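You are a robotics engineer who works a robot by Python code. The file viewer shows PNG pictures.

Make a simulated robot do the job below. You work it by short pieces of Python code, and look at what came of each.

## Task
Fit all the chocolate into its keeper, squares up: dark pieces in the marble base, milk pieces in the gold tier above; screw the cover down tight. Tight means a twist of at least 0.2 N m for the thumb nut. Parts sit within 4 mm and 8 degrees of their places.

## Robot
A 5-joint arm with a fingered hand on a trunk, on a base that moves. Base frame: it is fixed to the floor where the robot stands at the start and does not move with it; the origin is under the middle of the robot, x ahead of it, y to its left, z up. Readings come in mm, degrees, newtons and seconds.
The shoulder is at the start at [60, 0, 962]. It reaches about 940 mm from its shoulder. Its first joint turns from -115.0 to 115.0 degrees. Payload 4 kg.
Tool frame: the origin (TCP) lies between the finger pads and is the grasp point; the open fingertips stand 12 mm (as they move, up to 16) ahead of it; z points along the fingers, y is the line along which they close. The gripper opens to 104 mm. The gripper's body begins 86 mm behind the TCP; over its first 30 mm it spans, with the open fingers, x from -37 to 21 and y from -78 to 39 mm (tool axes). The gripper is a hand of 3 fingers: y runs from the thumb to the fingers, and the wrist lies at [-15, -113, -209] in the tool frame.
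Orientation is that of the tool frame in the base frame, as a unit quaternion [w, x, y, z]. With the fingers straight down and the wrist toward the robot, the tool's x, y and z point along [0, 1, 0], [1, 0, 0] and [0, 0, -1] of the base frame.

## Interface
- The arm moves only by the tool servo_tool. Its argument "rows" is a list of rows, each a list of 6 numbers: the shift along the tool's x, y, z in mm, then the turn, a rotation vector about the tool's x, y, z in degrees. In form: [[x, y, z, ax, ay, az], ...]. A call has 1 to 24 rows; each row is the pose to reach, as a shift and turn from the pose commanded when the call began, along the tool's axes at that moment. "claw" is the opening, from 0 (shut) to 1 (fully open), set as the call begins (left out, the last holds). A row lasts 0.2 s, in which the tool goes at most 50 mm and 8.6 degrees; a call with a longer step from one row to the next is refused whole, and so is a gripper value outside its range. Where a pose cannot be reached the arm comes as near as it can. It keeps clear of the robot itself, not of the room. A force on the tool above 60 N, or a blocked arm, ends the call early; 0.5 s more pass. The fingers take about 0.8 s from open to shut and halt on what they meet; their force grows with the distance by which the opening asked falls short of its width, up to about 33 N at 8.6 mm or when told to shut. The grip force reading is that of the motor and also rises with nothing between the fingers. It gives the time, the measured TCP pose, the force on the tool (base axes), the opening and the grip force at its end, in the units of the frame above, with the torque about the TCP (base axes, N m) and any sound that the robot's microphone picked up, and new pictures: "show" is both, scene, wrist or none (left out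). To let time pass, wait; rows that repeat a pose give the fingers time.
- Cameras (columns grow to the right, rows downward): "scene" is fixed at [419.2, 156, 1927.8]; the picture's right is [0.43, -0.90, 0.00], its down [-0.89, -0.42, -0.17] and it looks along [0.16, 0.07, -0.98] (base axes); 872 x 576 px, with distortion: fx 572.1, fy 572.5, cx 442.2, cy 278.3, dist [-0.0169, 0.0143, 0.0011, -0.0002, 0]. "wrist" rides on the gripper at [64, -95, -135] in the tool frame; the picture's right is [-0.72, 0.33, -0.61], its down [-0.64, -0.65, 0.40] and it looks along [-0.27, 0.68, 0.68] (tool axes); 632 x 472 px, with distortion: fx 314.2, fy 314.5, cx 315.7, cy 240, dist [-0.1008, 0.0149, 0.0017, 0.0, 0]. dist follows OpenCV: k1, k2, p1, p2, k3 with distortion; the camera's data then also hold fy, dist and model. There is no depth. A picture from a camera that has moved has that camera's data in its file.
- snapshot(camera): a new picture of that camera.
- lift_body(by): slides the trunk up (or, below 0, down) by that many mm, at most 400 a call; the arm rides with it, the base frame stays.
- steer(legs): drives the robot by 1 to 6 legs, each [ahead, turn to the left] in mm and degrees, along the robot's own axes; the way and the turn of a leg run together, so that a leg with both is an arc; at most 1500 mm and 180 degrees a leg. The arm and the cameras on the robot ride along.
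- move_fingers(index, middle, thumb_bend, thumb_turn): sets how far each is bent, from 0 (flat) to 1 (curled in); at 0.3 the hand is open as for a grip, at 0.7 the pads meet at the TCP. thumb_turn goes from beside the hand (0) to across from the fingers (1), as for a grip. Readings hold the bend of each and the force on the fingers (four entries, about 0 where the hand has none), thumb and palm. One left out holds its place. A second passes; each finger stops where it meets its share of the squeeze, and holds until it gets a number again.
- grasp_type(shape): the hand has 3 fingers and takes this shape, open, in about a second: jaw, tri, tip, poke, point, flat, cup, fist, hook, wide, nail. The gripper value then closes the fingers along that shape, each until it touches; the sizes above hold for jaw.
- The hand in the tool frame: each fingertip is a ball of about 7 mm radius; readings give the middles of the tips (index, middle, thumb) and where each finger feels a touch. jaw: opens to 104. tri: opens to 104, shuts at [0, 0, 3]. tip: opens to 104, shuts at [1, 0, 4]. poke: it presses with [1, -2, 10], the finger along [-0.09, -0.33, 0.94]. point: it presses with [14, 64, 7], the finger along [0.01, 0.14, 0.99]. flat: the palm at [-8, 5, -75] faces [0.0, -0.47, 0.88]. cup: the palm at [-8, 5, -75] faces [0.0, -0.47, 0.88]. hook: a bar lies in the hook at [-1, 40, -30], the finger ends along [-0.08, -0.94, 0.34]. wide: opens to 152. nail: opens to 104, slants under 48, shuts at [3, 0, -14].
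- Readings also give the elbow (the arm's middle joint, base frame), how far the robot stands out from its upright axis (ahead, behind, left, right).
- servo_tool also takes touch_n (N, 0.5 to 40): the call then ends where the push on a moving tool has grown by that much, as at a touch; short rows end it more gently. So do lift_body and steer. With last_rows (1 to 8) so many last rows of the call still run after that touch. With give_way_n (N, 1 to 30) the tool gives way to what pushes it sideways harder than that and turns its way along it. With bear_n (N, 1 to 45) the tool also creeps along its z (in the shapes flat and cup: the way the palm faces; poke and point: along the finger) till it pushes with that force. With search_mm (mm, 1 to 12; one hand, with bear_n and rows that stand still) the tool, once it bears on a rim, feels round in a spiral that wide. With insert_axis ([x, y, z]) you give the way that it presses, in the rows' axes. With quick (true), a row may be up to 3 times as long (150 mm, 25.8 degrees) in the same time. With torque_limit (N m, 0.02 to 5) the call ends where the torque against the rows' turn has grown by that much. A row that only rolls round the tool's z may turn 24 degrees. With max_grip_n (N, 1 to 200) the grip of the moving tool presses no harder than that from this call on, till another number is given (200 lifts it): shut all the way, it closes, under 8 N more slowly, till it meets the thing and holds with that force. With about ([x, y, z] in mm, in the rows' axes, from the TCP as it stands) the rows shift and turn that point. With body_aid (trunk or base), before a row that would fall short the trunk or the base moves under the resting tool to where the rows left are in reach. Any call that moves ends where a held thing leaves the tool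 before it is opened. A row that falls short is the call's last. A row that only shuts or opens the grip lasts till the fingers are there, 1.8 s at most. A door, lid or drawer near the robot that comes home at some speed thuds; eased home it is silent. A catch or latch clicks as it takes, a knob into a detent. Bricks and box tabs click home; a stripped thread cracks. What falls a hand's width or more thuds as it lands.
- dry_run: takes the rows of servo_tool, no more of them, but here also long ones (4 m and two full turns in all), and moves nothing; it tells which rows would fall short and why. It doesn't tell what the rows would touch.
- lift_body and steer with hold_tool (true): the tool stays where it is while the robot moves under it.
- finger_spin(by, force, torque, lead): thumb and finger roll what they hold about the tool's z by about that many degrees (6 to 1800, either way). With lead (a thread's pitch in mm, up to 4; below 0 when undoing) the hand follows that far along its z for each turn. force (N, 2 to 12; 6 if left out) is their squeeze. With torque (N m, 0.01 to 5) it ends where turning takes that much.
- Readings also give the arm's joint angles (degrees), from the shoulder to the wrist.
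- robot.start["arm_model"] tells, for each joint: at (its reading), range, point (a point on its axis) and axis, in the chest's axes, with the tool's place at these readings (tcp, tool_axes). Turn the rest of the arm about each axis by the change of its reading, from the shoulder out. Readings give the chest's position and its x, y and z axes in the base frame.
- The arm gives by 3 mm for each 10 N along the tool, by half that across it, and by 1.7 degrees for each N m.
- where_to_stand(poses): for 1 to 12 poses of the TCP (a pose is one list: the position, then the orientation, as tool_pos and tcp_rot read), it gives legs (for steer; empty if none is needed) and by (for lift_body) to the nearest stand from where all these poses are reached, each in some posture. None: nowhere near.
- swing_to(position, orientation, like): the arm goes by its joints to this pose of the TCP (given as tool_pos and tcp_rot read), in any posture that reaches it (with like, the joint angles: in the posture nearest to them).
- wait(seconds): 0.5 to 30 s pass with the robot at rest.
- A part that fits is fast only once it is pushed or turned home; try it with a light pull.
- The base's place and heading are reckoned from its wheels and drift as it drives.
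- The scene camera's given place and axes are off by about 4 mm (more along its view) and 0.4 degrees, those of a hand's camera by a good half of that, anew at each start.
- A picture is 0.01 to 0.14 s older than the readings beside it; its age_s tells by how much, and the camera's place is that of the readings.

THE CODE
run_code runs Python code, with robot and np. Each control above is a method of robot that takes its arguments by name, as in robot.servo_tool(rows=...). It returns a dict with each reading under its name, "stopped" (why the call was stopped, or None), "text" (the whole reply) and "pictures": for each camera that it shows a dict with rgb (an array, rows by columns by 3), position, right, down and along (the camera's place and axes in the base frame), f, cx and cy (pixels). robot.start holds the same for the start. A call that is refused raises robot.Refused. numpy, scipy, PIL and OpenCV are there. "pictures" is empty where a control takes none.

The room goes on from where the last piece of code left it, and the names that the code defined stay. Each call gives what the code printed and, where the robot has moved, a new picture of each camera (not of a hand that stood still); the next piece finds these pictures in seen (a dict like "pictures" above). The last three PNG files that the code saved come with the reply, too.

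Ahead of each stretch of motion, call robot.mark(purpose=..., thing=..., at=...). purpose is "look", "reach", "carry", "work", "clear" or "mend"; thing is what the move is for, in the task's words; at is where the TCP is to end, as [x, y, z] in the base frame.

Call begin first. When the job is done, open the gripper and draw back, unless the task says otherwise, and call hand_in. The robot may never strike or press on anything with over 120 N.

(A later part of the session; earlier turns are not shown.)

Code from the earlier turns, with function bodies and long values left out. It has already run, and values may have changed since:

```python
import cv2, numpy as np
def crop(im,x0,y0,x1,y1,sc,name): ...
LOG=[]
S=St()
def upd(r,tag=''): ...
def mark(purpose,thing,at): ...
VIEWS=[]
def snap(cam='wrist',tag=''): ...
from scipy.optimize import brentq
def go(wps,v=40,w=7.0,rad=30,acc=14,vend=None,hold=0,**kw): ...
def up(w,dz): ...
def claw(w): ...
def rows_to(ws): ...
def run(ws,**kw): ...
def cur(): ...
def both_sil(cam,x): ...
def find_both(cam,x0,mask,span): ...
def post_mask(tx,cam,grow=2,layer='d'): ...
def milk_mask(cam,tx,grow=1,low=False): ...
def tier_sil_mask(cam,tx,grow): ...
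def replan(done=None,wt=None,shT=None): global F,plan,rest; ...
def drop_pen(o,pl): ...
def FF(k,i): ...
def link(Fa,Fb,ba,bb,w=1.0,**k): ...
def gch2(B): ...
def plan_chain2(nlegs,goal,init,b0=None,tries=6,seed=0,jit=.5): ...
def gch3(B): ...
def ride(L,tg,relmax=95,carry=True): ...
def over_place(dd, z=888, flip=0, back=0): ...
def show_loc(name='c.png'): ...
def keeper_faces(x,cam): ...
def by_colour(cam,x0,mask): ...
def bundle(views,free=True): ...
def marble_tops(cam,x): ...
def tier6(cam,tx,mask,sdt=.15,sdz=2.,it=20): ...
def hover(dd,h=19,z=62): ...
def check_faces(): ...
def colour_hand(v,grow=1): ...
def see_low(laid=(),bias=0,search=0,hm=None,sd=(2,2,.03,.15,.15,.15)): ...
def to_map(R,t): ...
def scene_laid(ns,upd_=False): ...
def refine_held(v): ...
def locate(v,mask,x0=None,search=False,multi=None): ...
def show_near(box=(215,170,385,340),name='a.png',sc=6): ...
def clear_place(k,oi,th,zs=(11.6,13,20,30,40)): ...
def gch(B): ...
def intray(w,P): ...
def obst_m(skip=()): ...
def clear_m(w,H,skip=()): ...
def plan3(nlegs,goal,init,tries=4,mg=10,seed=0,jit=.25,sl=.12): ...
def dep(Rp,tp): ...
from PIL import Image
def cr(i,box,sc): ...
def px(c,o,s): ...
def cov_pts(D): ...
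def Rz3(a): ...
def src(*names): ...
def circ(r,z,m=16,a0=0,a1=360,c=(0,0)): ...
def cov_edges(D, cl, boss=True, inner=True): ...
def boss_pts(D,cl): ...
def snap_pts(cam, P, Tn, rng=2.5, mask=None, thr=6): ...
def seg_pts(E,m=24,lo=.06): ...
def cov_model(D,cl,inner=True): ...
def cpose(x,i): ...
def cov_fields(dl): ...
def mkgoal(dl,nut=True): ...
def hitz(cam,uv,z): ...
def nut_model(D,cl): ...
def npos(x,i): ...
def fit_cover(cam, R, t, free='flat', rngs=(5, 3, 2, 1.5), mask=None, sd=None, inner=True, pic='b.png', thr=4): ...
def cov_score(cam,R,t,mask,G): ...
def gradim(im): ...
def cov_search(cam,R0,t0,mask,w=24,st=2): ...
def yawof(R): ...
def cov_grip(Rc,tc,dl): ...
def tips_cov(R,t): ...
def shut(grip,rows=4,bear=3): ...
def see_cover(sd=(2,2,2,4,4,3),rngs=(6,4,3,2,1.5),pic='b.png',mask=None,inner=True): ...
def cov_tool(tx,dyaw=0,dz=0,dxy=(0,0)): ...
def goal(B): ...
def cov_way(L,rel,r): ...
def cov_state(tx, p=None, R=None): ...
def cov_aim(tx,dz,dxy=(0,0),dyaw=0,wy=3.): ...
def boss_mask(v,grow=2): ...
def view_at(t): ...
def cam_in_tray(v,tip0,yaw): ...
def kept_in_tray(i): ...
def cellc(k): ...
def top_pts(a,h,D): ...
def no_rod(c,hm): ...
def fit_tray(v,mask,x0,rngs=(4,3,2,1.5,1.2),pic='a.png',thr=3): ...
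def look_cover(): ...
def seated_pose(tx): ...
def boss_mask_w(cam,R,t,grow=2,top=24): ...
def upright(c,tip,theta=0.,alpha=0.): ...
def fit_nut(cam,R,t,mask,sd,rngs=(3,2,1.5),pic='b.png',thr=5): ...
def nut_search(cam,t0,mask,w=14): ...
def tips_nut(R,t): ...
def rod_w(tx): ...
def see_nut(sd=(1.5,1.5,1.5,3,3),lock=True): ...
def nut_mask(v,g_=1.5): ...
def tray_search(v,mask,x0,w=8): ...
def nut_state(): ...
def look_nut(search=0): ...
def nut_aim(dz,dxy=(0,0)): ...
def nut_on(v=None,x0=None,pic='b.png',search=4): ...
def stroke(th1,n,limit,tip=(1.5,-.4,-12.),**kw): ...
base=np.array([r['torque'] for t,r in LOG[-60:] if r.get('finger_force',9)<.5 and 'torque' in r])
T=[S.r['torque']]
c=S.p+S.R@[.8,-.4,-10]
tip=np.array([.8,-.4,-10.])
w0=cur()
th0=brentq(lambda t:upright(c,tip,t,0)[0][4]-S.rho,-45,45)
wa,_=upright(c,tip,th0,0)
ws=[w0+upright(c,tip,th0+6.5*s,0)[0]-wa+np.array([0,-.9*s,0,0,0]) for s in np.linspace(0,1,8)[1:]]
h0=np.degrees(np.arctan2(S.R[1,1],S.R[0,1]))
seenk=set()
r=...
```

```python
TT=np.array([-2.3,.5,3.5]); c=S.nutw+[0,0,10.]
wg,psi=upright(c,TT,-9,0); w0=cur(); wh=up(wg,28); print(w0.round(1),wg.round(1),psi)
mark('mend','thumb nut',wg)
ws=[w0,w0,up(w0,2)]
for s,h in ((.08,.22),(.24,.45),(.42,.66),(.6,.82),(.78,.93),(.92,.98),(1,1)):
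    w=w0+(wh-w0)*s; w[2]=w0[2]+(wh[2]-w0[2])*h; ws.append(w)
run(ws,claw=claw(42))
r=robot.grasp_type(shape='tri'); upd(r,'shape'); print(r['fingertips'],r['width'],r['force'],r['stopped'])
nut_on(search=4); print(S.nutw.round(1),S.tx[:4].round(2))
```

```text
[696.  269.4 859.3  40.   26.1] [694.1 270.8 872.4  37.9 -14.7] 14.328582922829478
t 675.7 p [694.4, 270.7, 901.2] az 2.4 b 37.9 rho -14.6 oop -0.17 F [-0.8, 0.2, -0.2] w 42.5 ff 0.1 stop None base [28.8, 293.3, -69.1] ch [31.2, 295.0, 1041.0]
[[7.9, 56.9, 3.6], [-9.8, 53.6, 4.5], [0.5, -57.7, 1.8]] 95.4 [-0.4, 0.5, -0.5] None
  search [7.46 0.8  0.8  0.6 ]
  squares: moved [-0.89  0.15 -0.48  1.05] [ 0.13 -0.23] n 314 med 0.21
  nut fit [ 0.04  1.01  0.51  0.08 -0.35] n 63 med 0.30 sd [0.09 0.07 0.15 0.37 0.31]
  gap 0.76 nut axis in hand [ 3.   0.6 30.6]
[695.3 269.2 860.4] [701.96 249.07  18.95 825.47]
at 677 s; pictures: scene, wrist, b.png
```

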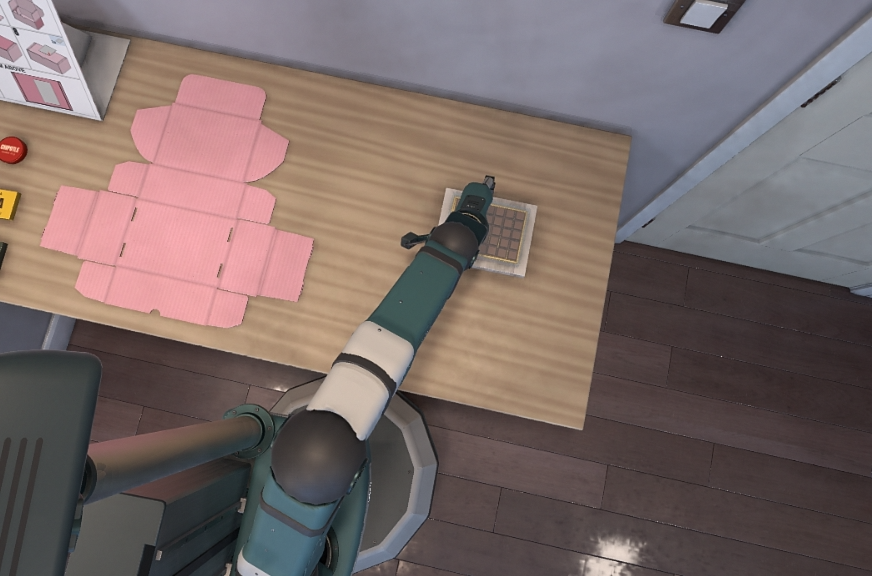

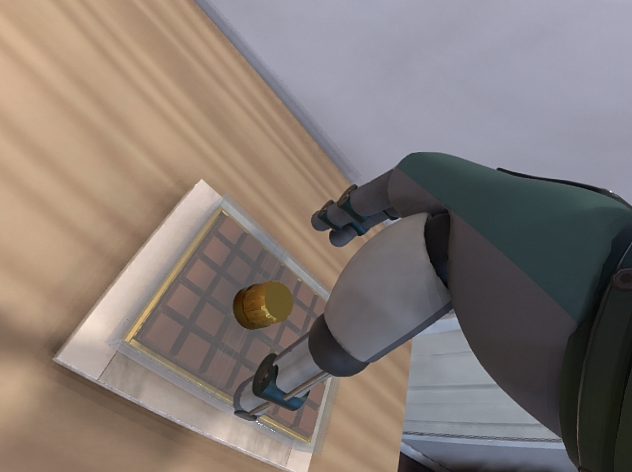

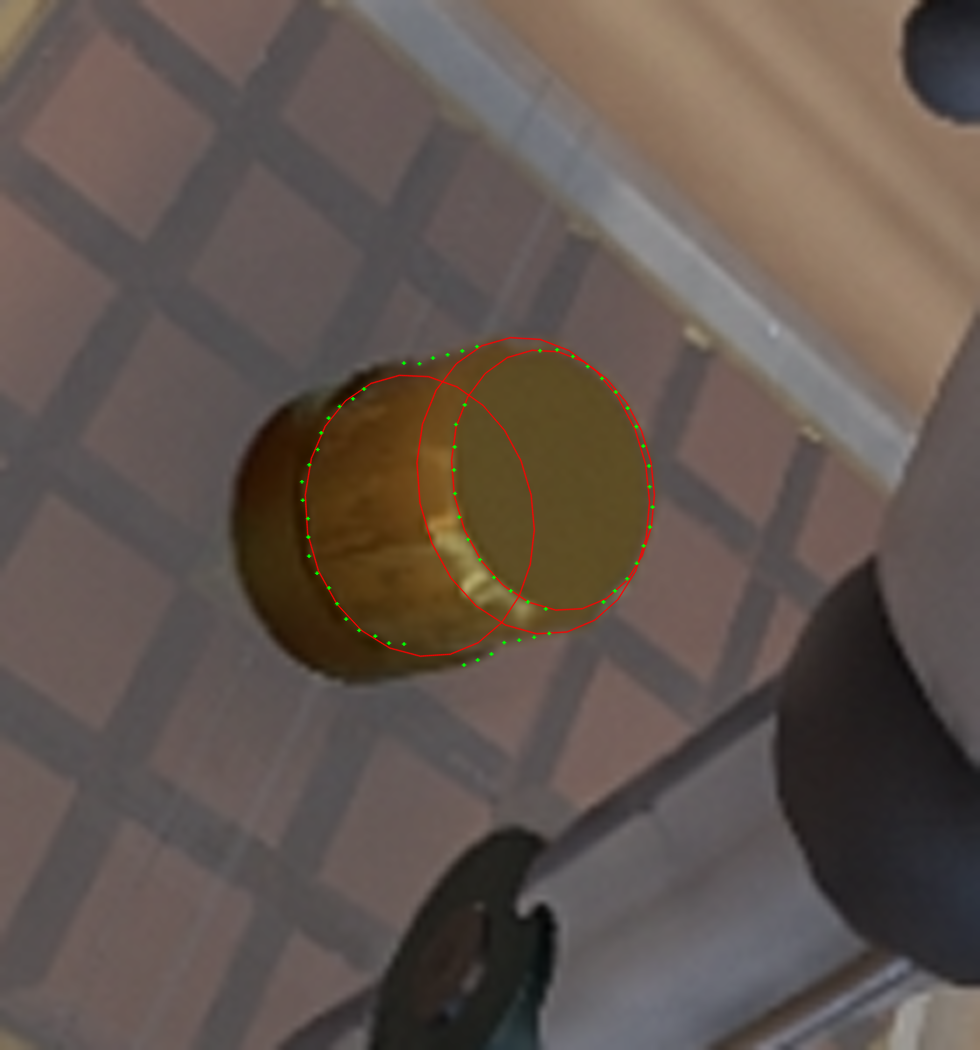

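```python
TT=np.array([-.8,.3,3.5]); c=S.nutw+[0,0,10.]
wg,psi=upright(c,TT,-9,0); w0=cur(); print(wg.round(1))
mark('reach','thumb nut',wg)
run([w0+(wg-w0)*s for s in (.1,.32,.6,.84,.96,1)],claw=claw(35))
print(S.r['fingertips'],S.r['finger forces'])
nut_on(search=3); print(S.nutw.round(1),S.tx[:4].round(2))
```

```text
[694.7 270.4 873.8  37.9 -14.7]
t 678.6 p [694.8, 269.2, 874.0] az 2.2 b 37.8 rho -14.7 oop -0.06 F [0.5, -0.6, 0.4] w 34.0 ff 0.1 stop None base [28.8, 293.3, -69.1] ch [31.2, 295.0, 1041.0]
[[9.6, 23.1, 3.4], [-8.8, 23.0, 3.0], [0.6, -20.8, 2.0]] [0.0, 0.0, 0.1, 0.0, 0.0, 0.0]
  search [ 7.74  0.2  -1.4   0.  ]
  squares: moved [-0.48  0.28 -0.04  0.14] [0.47 0.32] n 340 med 0.15
  nut fit [ 0.07  0.98  0.52 -0.14  0.09] n 35 med 0.19 sd [0.12 0.08 0.17 0.33 0.39]
  gap 1.02 nut axis in hand [-0.7 -0.1  3.3]
[695.  268.  860.8] [701.68 247.96  18.91 825.61]
at 679 s; pictures: scene, wrist, b.png
```

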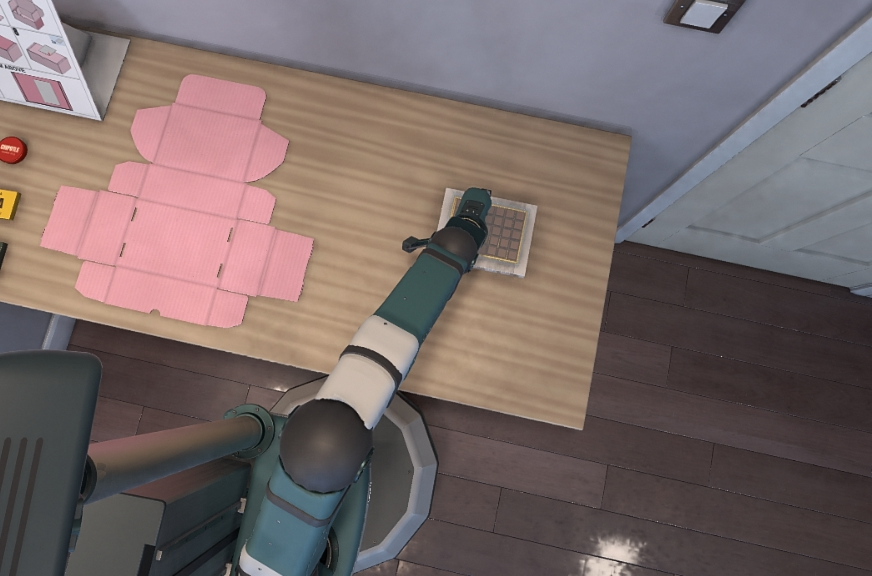

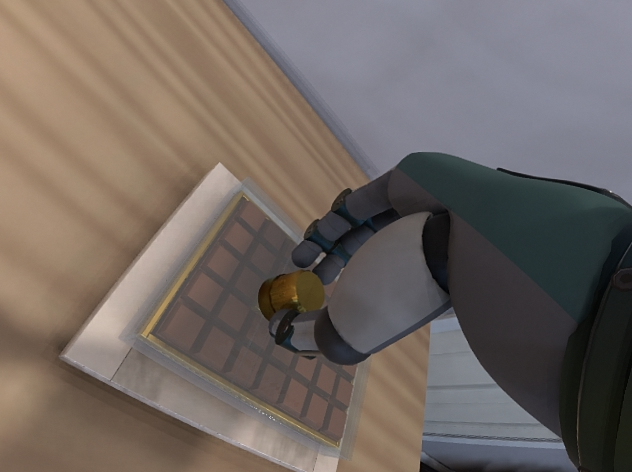

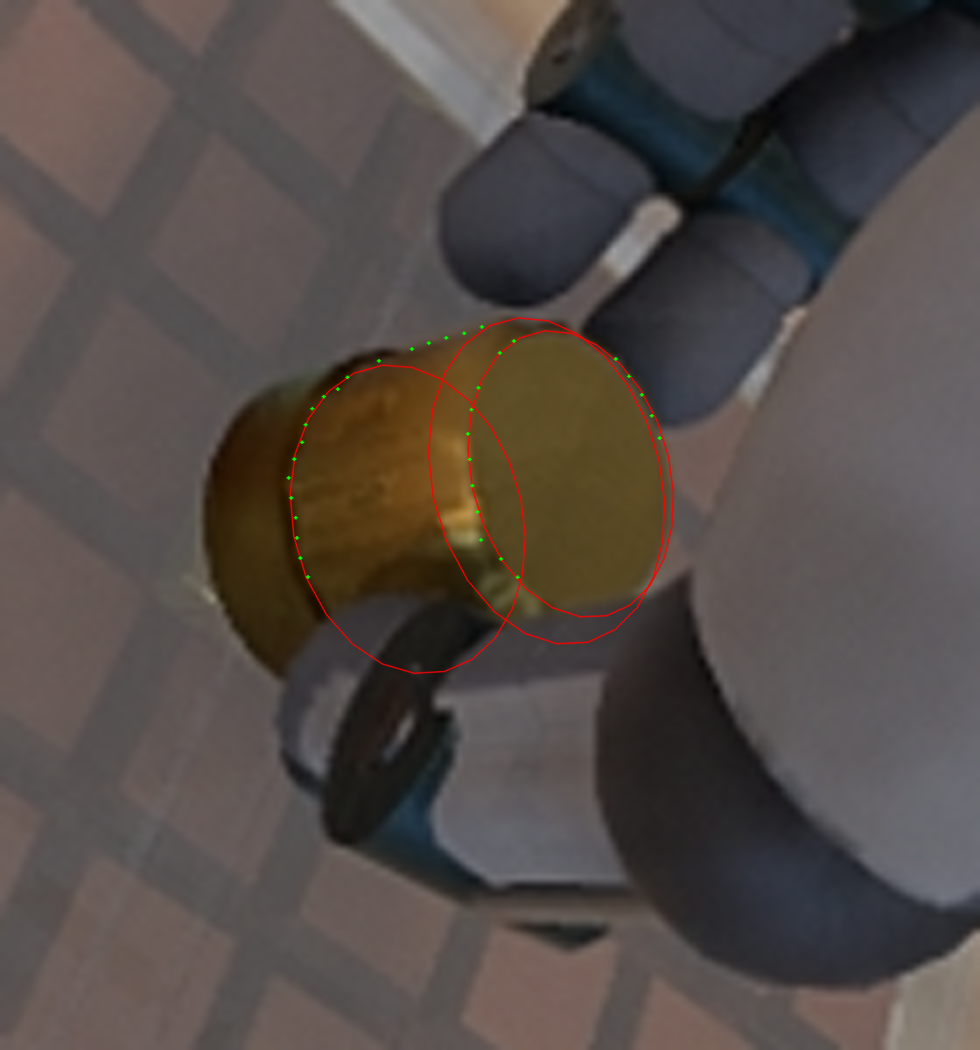

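```python
S.tx_before=S.tx.copy()
d=S.R@np.array([-.7,-1.0,0]); d[2]=0; w1=cur()+np.r_[d,0,0]
run([w1]*5,claw=0,max_grip_n=200)
r=S.r; print(r['width'],r['finger_force'],r['finger forces'],r['fingertips'],r.get('touch'),r.get('mean force'),r['torque'])
nut_on(search=3); print((S.tx-S.tx_before)[:4].round(2))
```

```text
t 680.1 p [695.4, 269.3, 872.7] az 2.2 b 37.9 rho -14.6 oop 0.03 F [0.2, -1.2, -0.5] w 15.6 ff 32.8 stop None base [28.8, 293.3, -69.1] ch [31.3, 294.9, 1041.0]
15.6 32.8 [15.0, 12.6, 0.0, 0.0, 28.0, 0.0] [[8.2, 14.4, 4.0], [-10.2, 13.8, 2.7], [-1.0, -16.8, 2.2]] [[8.4, 10.4, 5.4], [-7.7, 10.2, 1.8], [-1.1, -12.0, 1.5]] [0.06, -0.45, -0.01] [0.01, -0.01, 0.08]
  search [ 6.67  1.    0.2  -0.6 ]
  squares: moved [ 0.34  0.33  0.62 -0.52] [0.55 0.17] n 344 med 0.16
  nut fit [ 0.05  0.59  0.08  0.4  -0.79] n 26 med 0.23 sd [0.1  0.11 0.15 0.54 0.5 ]
  gap 0.84 nut axis in hand [-0.8  0.8  2.7]
[ 1.34  0.53  0.02 -0.52]
at 680 s; pictures: scene, wrist, b.png
```

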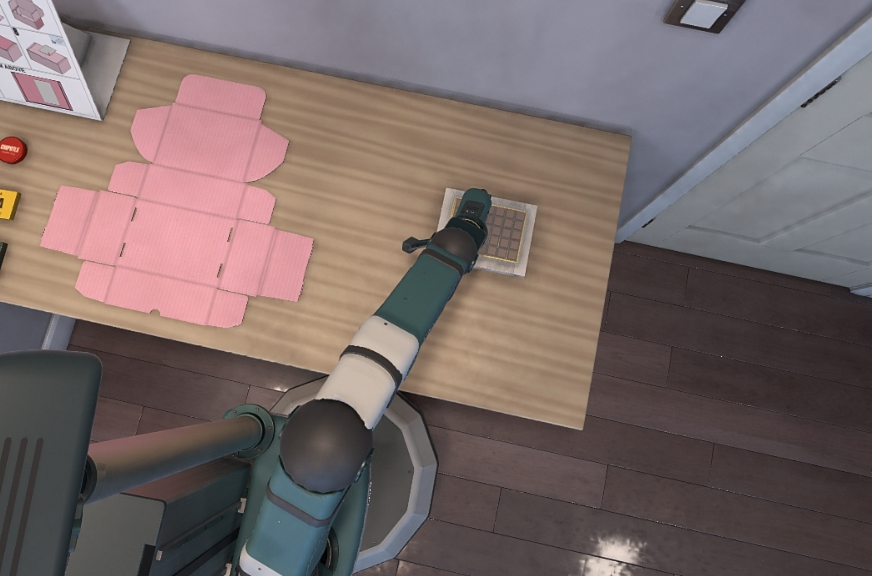

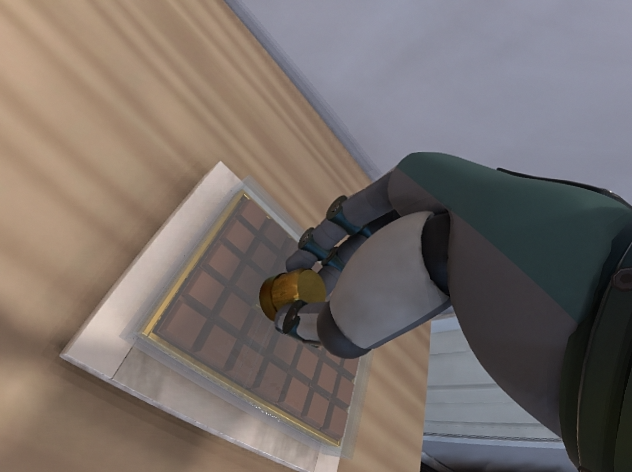

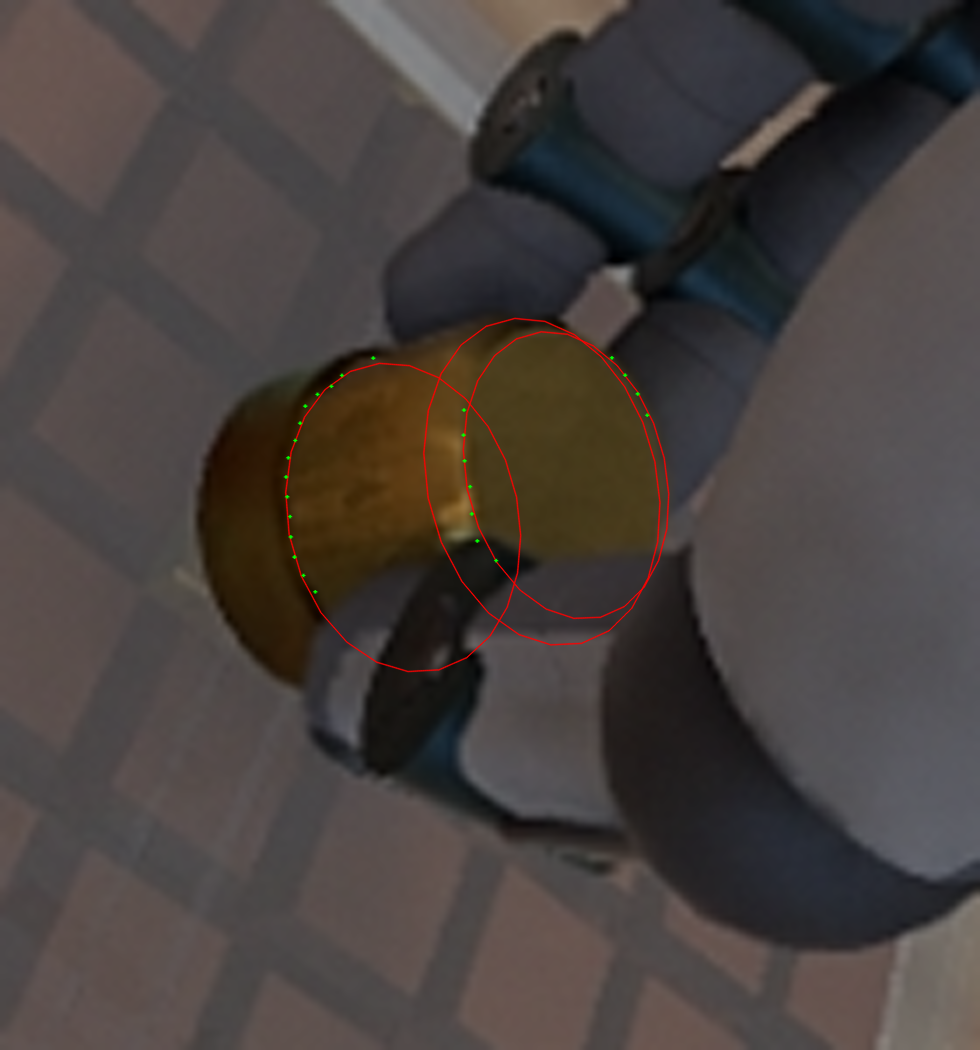

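```python
S.tx_before=S.tx.copy(); tip=(-.8,.5,2.5)
c=S.p+S.R@np.array(tip); mark('work','thumb nut',upright(c,tip,5,0)[0])
stroke(5,13,.33,tip=tip)
nut_on(search=4); print((S.tx-S.tx_before)[:4].round(2), (S.nutw+[0,0,10]-S.p).round(1))
```

```text
turned -18.7
time_s: 684.6
tool_pos: [695.6, 271.0, 873.1]
tcp_rot: [-0.024, 0.736, 0.676, 0.032]
force: [-0.4, 2.6, -1.2]
torque: [-0.11, -0.11, 0.24]
width: 14.5
finger_force: 33.6
shape: tri
bend: [0.66, 0.64, 0.63, 1.0]
finger forces: [15.6, 17.0, 0.0, 0.0, 30.3, 0.1]
fingertips: [[8.9, 13.1, 2.5], [-9.9, 14.2, 2.9], [0.9, -14.4, 2.5]]
touch: [[7.2, 9.9, 3.0], [-7.2, 11.7, 3.7], [0.8, -11.1, 1.5]]
joint angles: [-70.5, 37.5, 0.0, 94.3, 0.0, 10.6, 7.5]
elbow: [286.4, 242.2, 1288.1]
joints allow a turn about the tool's z of: [0.0, 0.0]
trunk travel left (down, up): [-555.0, 435.0]
robot x, y, heading: [28.8, 293.3, -69.1]
stands out: [301.0, 286.0, 660.0, 326.0]
chest position: [31.4, 295.2, 1040.9]
chest axes: [[0.3534, -0.9355, 0.0001], [0.9355, 0.3534, -0.0006], [0.0005, 0.0003, 1.0]]
stops so far: 1
  search [ 8.45 -0.   -0.   -0.6 ]
  squares: moved [-0.2   0.61  0.55  0.26] [0.45 0.15] n 305 med 0.22
  nut fit [ 0.03  0.94  1.13 -0.04 -0.6 ] n 21 med 0.16 sd [0.09 0.11 0.17 0.44 0.63]
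  gap 1.13 nut axis in hand [-2.   0.7  2.3]
[-0.2   0.61 -0.05  0.26] [ 0.6 -1.9 -2.4]
at 685 s; pictures: scene, wrist, b.png
```

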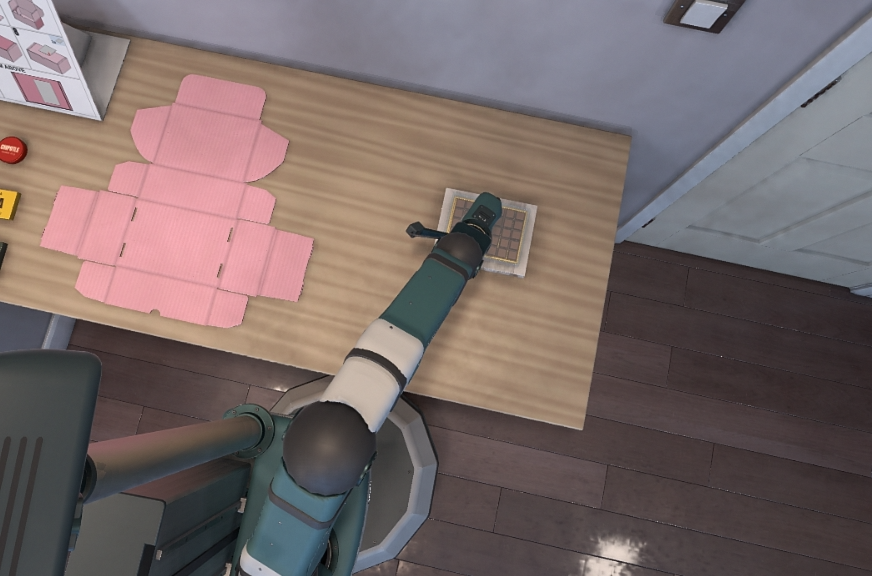

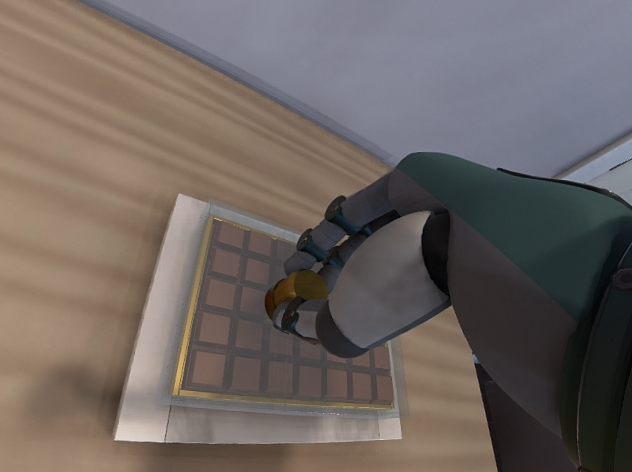

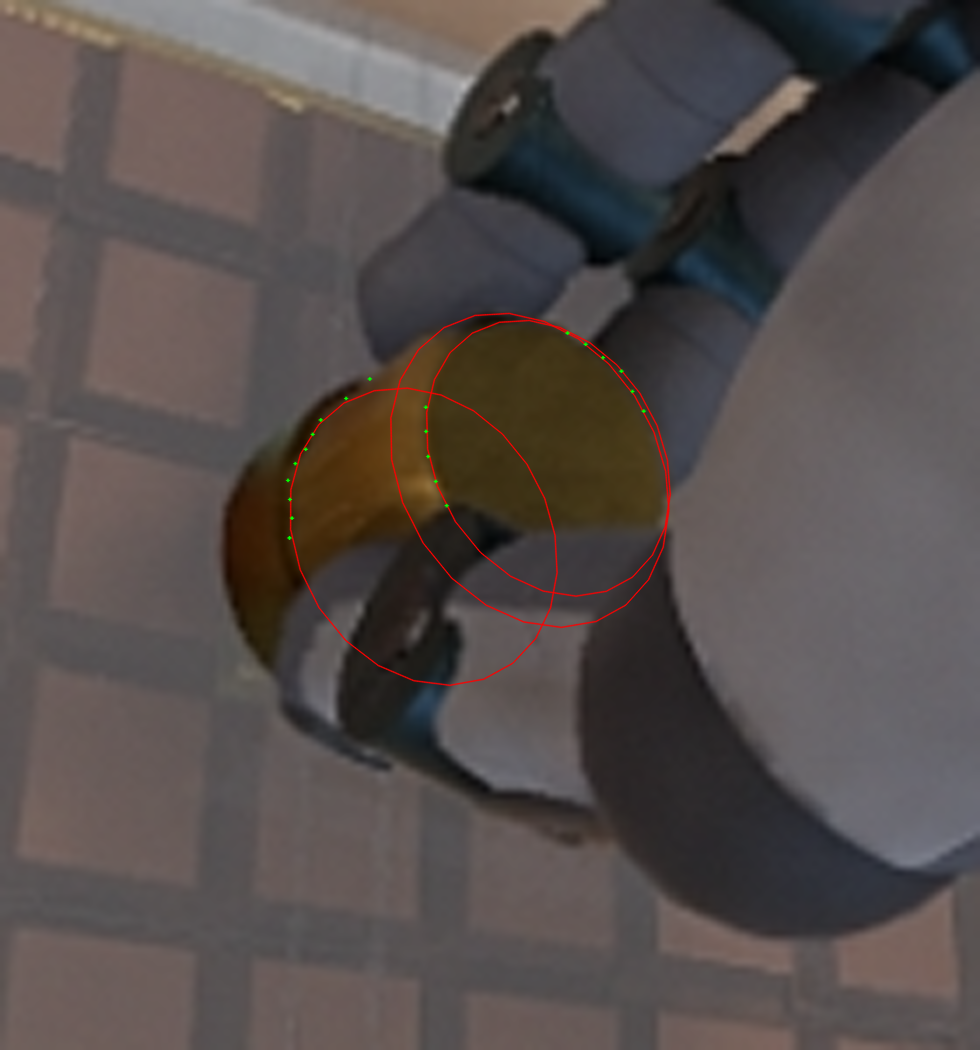

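```python
S.tx_before=S.tx.copy(); tip=(-1.2,.5,2.5)
c=S.p+S.R@np.array(tip); mark('work','thumb nut',upright(c,tip,16,0)[0])
stroke(16,10,.15,tip=tip)
nut_on(search=4); print((S.tx-S.tx_before)[:4].round(2), (S.nutw+[0,0,10]-S.p).round(1))
```

```text
turned -15.1
time_s: 687.5
tool_pos: [695.3, 265.6, 873.6]
tcp_rot: [-0.078, 0.811, 0.568, 0.114]
force: [-0.9, 5.3, 0.2]
torque: [-0.36, -0.05, 0.17]
width: 11.3
finger_force: 32.7
shape: tri
bend: [0.67, 0.7, 0.63, 1.0]
finger forces: [25.8, 22.3, 0.0, 0.0, 31.0, 0.1]
fingertips: [[10.8, 11.3, 3.6], [-15.1, 10.0, 1.8], [-0.4, -13.4, 2.3]]
touch: [[8.9, 9.9, 3.0], [-10.7, 6.4, 9.1], [0.5, -11.8, 1.2]]
joint angles: [-69.4, 36.5, 0.0, 98.1, 0.0, 5.4, 25.5]
elbow: [286.4, 235.4, 1292.3]
joints allow a turn about the tool's z of: [0.0, 0.0]
trunk travel left (down, up): [-555.0, 435.0]
robot x, y, heading: [28.8, 293.3, -69.1]
stands out: [321.0, 286.0, 650.0, 326.0]
chest position: [31.5, 295.5, 1041.0]
chest axes: [[0.3536, -0.9354, 0.0003], [0.9354, 0.3536, -0.0008], [0.0006, 0.0006, 1.0]]
stops so far: 1
  search [ 9.72 -0.8  -2.4   0.  ]
  squares: moved [-0.14 -0.14 -0.09  0.76] [-0.3   0.47] n 256 med 0.19
  nut fit [ 0.02  0.73  0.83 -1.61 -0.07] n 18 med 0.35 sd [0.08 0.18 0.26 0.63 0.71]
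  gap 0.09 nut axis in hand [-0.4 -0.3  3.2]
[-0.94 -2.54 -0.09  0.76] [-0.1  0.5 -3.2]
at 687 s; pictures: scene, wrist, b.png
```

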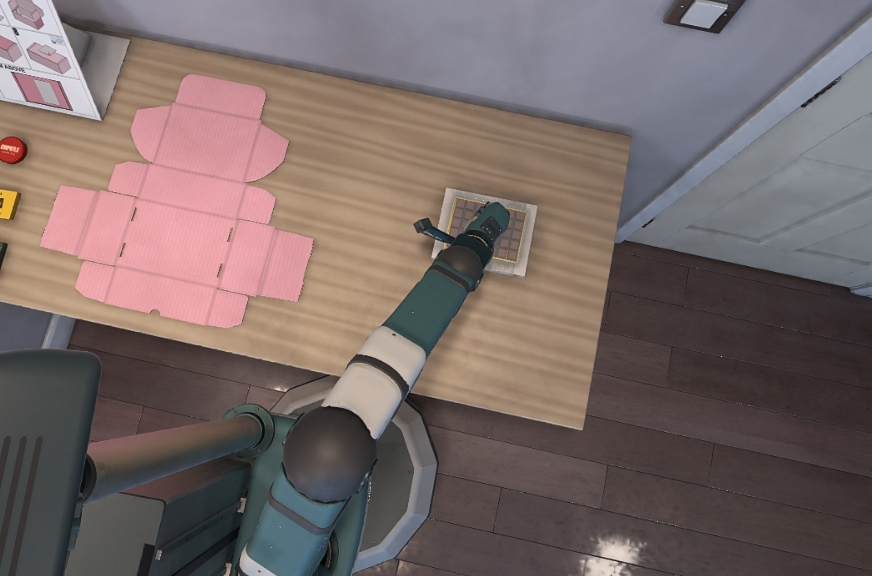

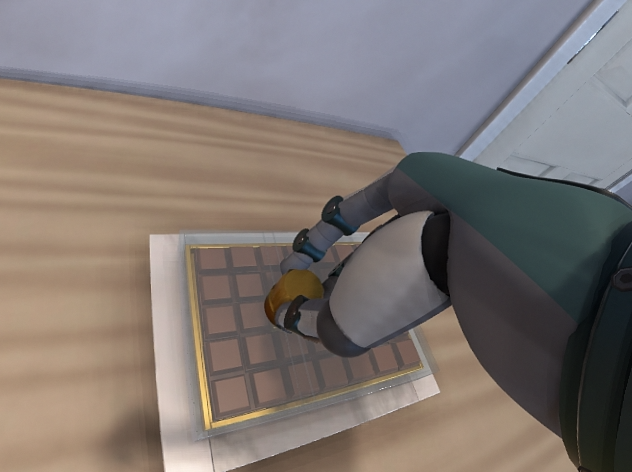

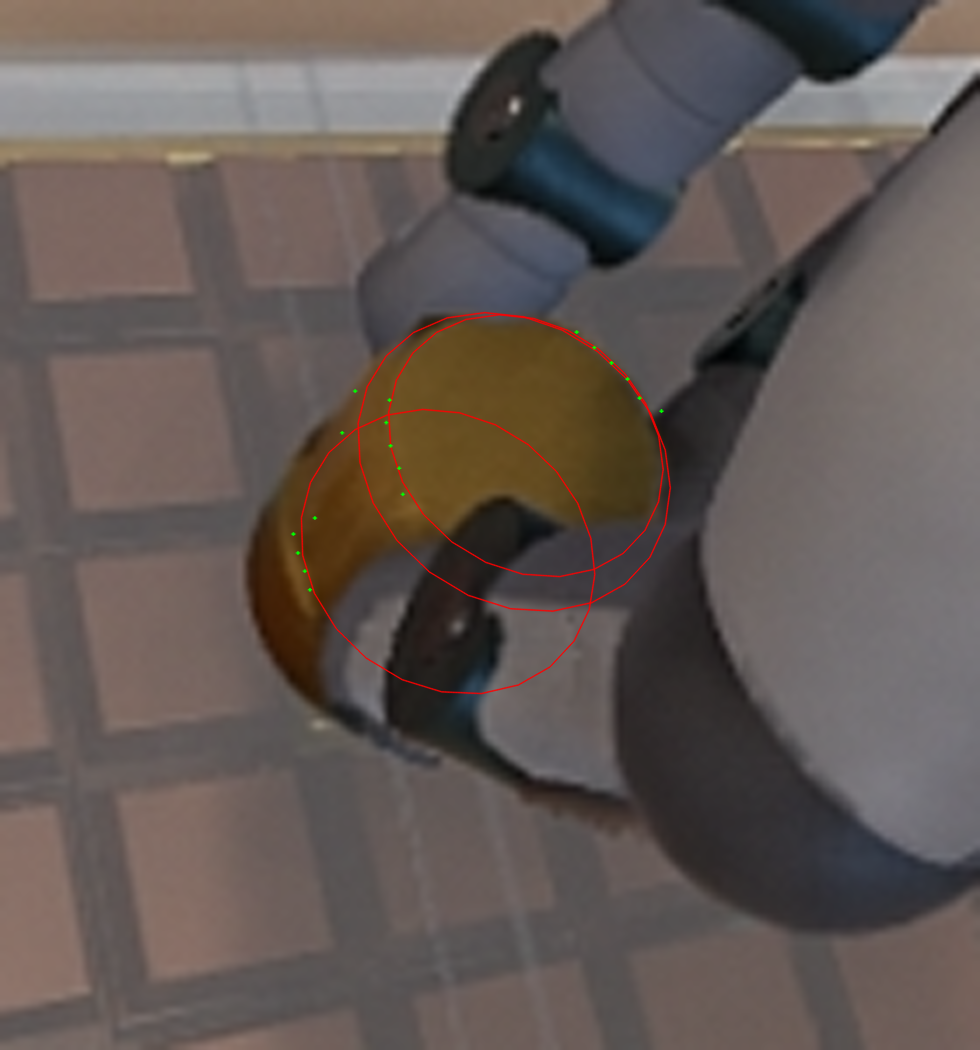

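```python
va=[v for v in VIEWS if v.kind=='wrist' and abs(v.rd['time_s']-676.9)<1.0][-1]; print(va.rd['time_s'],va.p)
wh=np.r_[va.p,37.9,-14.6]; w0=cur()
mark('clear','thumb nut',wh)
ws=[w0,w0,w0,up(w0,2)]
for s,h in ((.08,.25),(.24,.5),(.42,.72),(.6,.86),(.78,.95),(.92,.99),(1,1)):
    w=w0+(wh-w0)*s; w[2]=w0[2]+(wh[2]-w0[2])*h; ws.append(w)
run(ws,claw=claw(70))
nut_on(search=4); print(S.nutw.round(1),S.tx[:4].round(2))
vb=S.v
def tile(v,c=(263,304),s=11): 
    t=v.im[c[1]-32:c[1]+32,c[0]-36:c[0]+36].astype(float); t=np.clip((t/170.)**.7*255,0,255).astype(np.uint8); return cv2.resize(t,None,fx=s,fy=s,interpolation=cv2.INTER_CUBIC)
Image.fromarray(np.hstack([tile(va),tile(vb)])).save('c.png')
```

```text
676.6 [694.3 270.8 901.1]
t 691.4 p [693.1, 272.1, 901.6] az 2.4 b 37.8 rho -14.3 oop 0.07 F [0.1, -0.5, -0.7] w 68.8 ff 0.1 stop None base [28.8, 293.3, -69.1] ch [31.2, 294.9, 1041.0]
  search [ 7.53 -0.8   1.6   0.  ]
  squares: moved [ 0.31  0.04  0.26 -0.51] [0.41 0.03] n 315 med 0.21
  nut fit [ 0.1   1.05  0.62  0.02 -0.2 ] n 63 med 0.22 sd [0.15 0.09 0.21 0.34 0.3 ]
  gap 1.12 nut axis in hand [ 0.6  0.7 30.9]
[694.7 268.4 860.9] [701.38 248.2   19.06 825.61]
at 691 s; pictures: scene, wrist, b.png, c.png
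```

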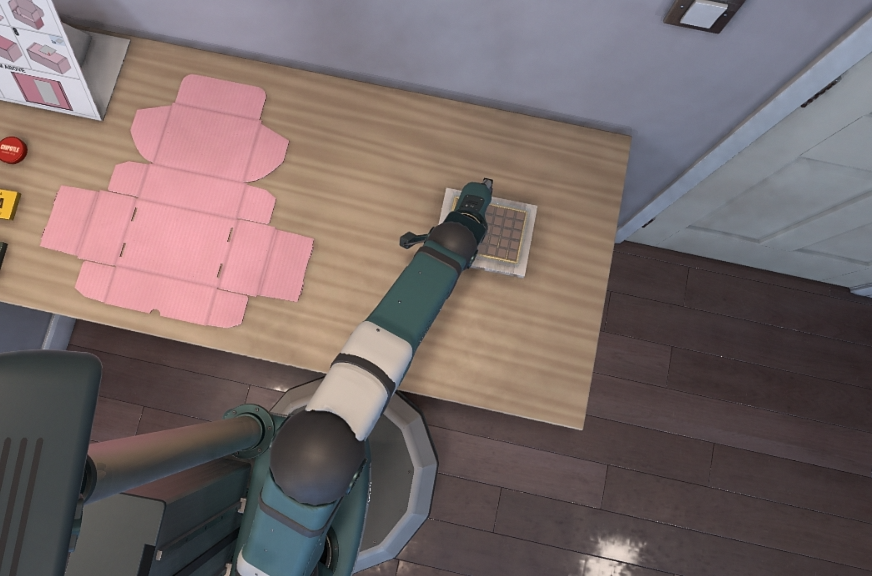

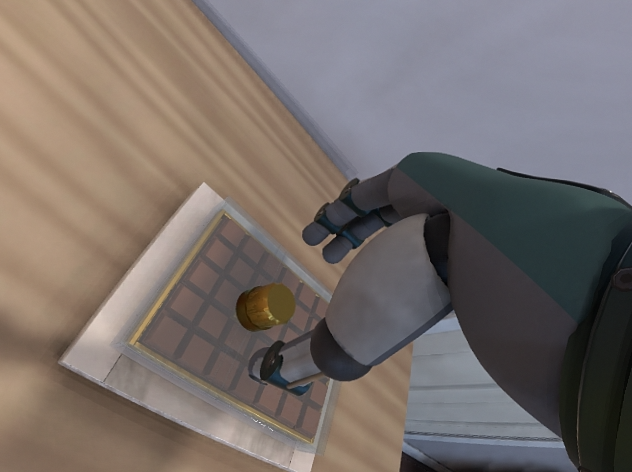

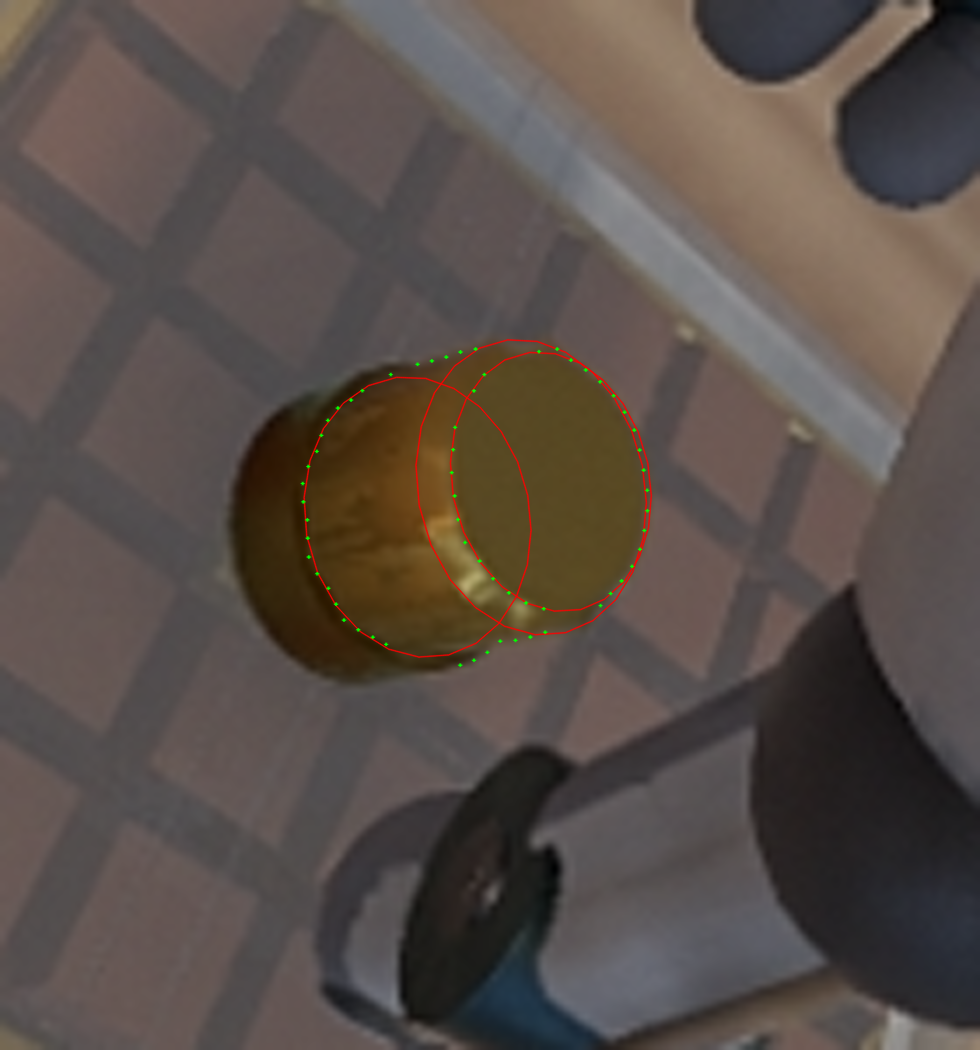

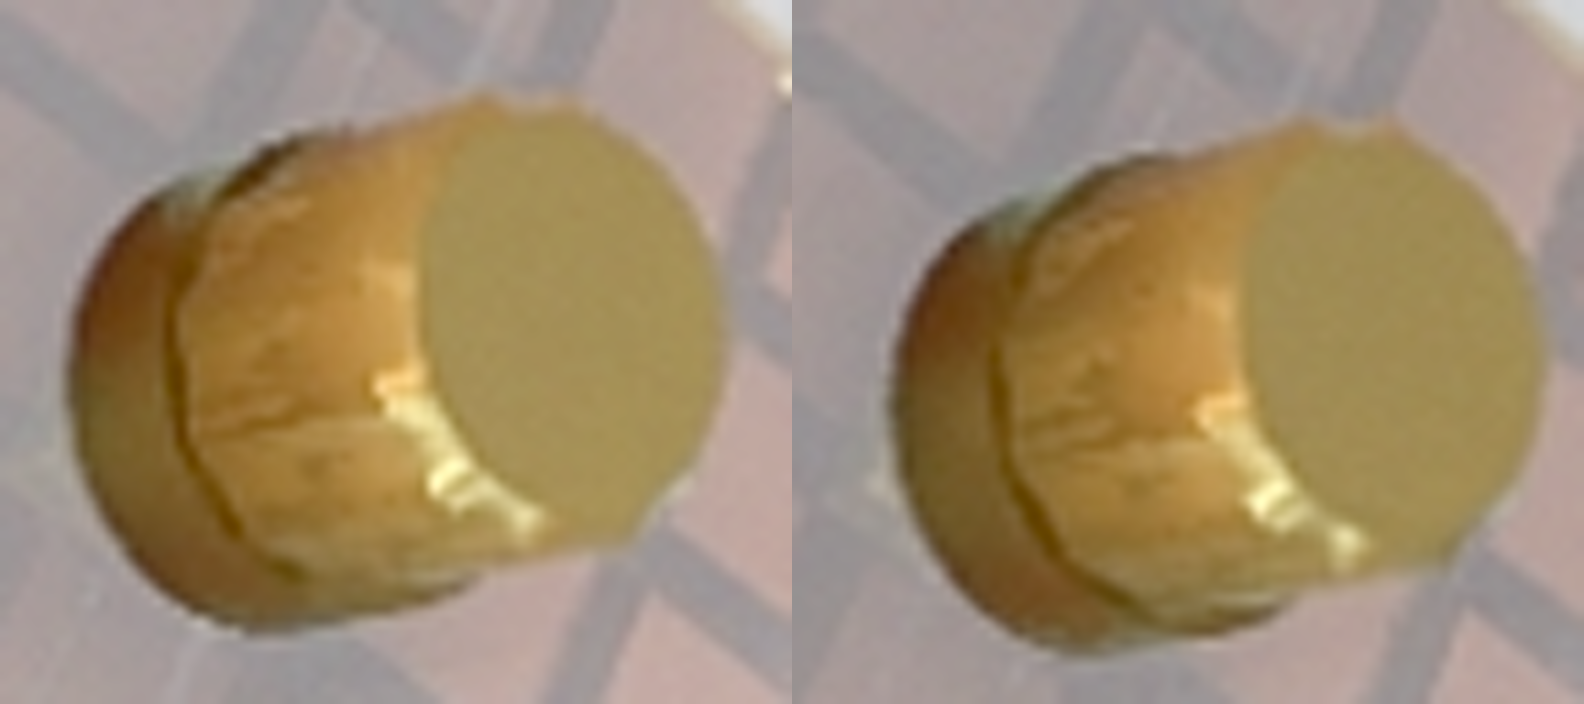

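```python
w0=cur(); u=(S.p[:2]-S.sh[:2]); u/=np.linalg.norm(u)
w1=np.r_[S.p[:2]-u*25,S.p[2]+55,38,-9]; w2=np.r_[S.p[:2]-u*170,S.p[2]+95,40,0]
mark('clear','keeper',w2)
go([w1,w2],claw=1.0)
vs=snap('scene'); crop(vs.im,405,160,565,300,7,'a.png')
vw=snap(); Image.fromarray(cv2.resize(vw.im,None,fx=2,fy=2,interpolation=cv2.INTER_CUBIC)).save('b.png')
```

```text
t 693.5 p [524.2, 265.4, 997.8] az 1.3 b 40.2 rho 0.2 oop 0.19 F [-0.3, -0.2, 0.8] w 102.7 ff 0.1 stop None base [28.8, 293.3, -69.1] ch [31.1, 294.9, 1041.0]
at 693 s; pictures: scene, wrist, a.png, b.png
```

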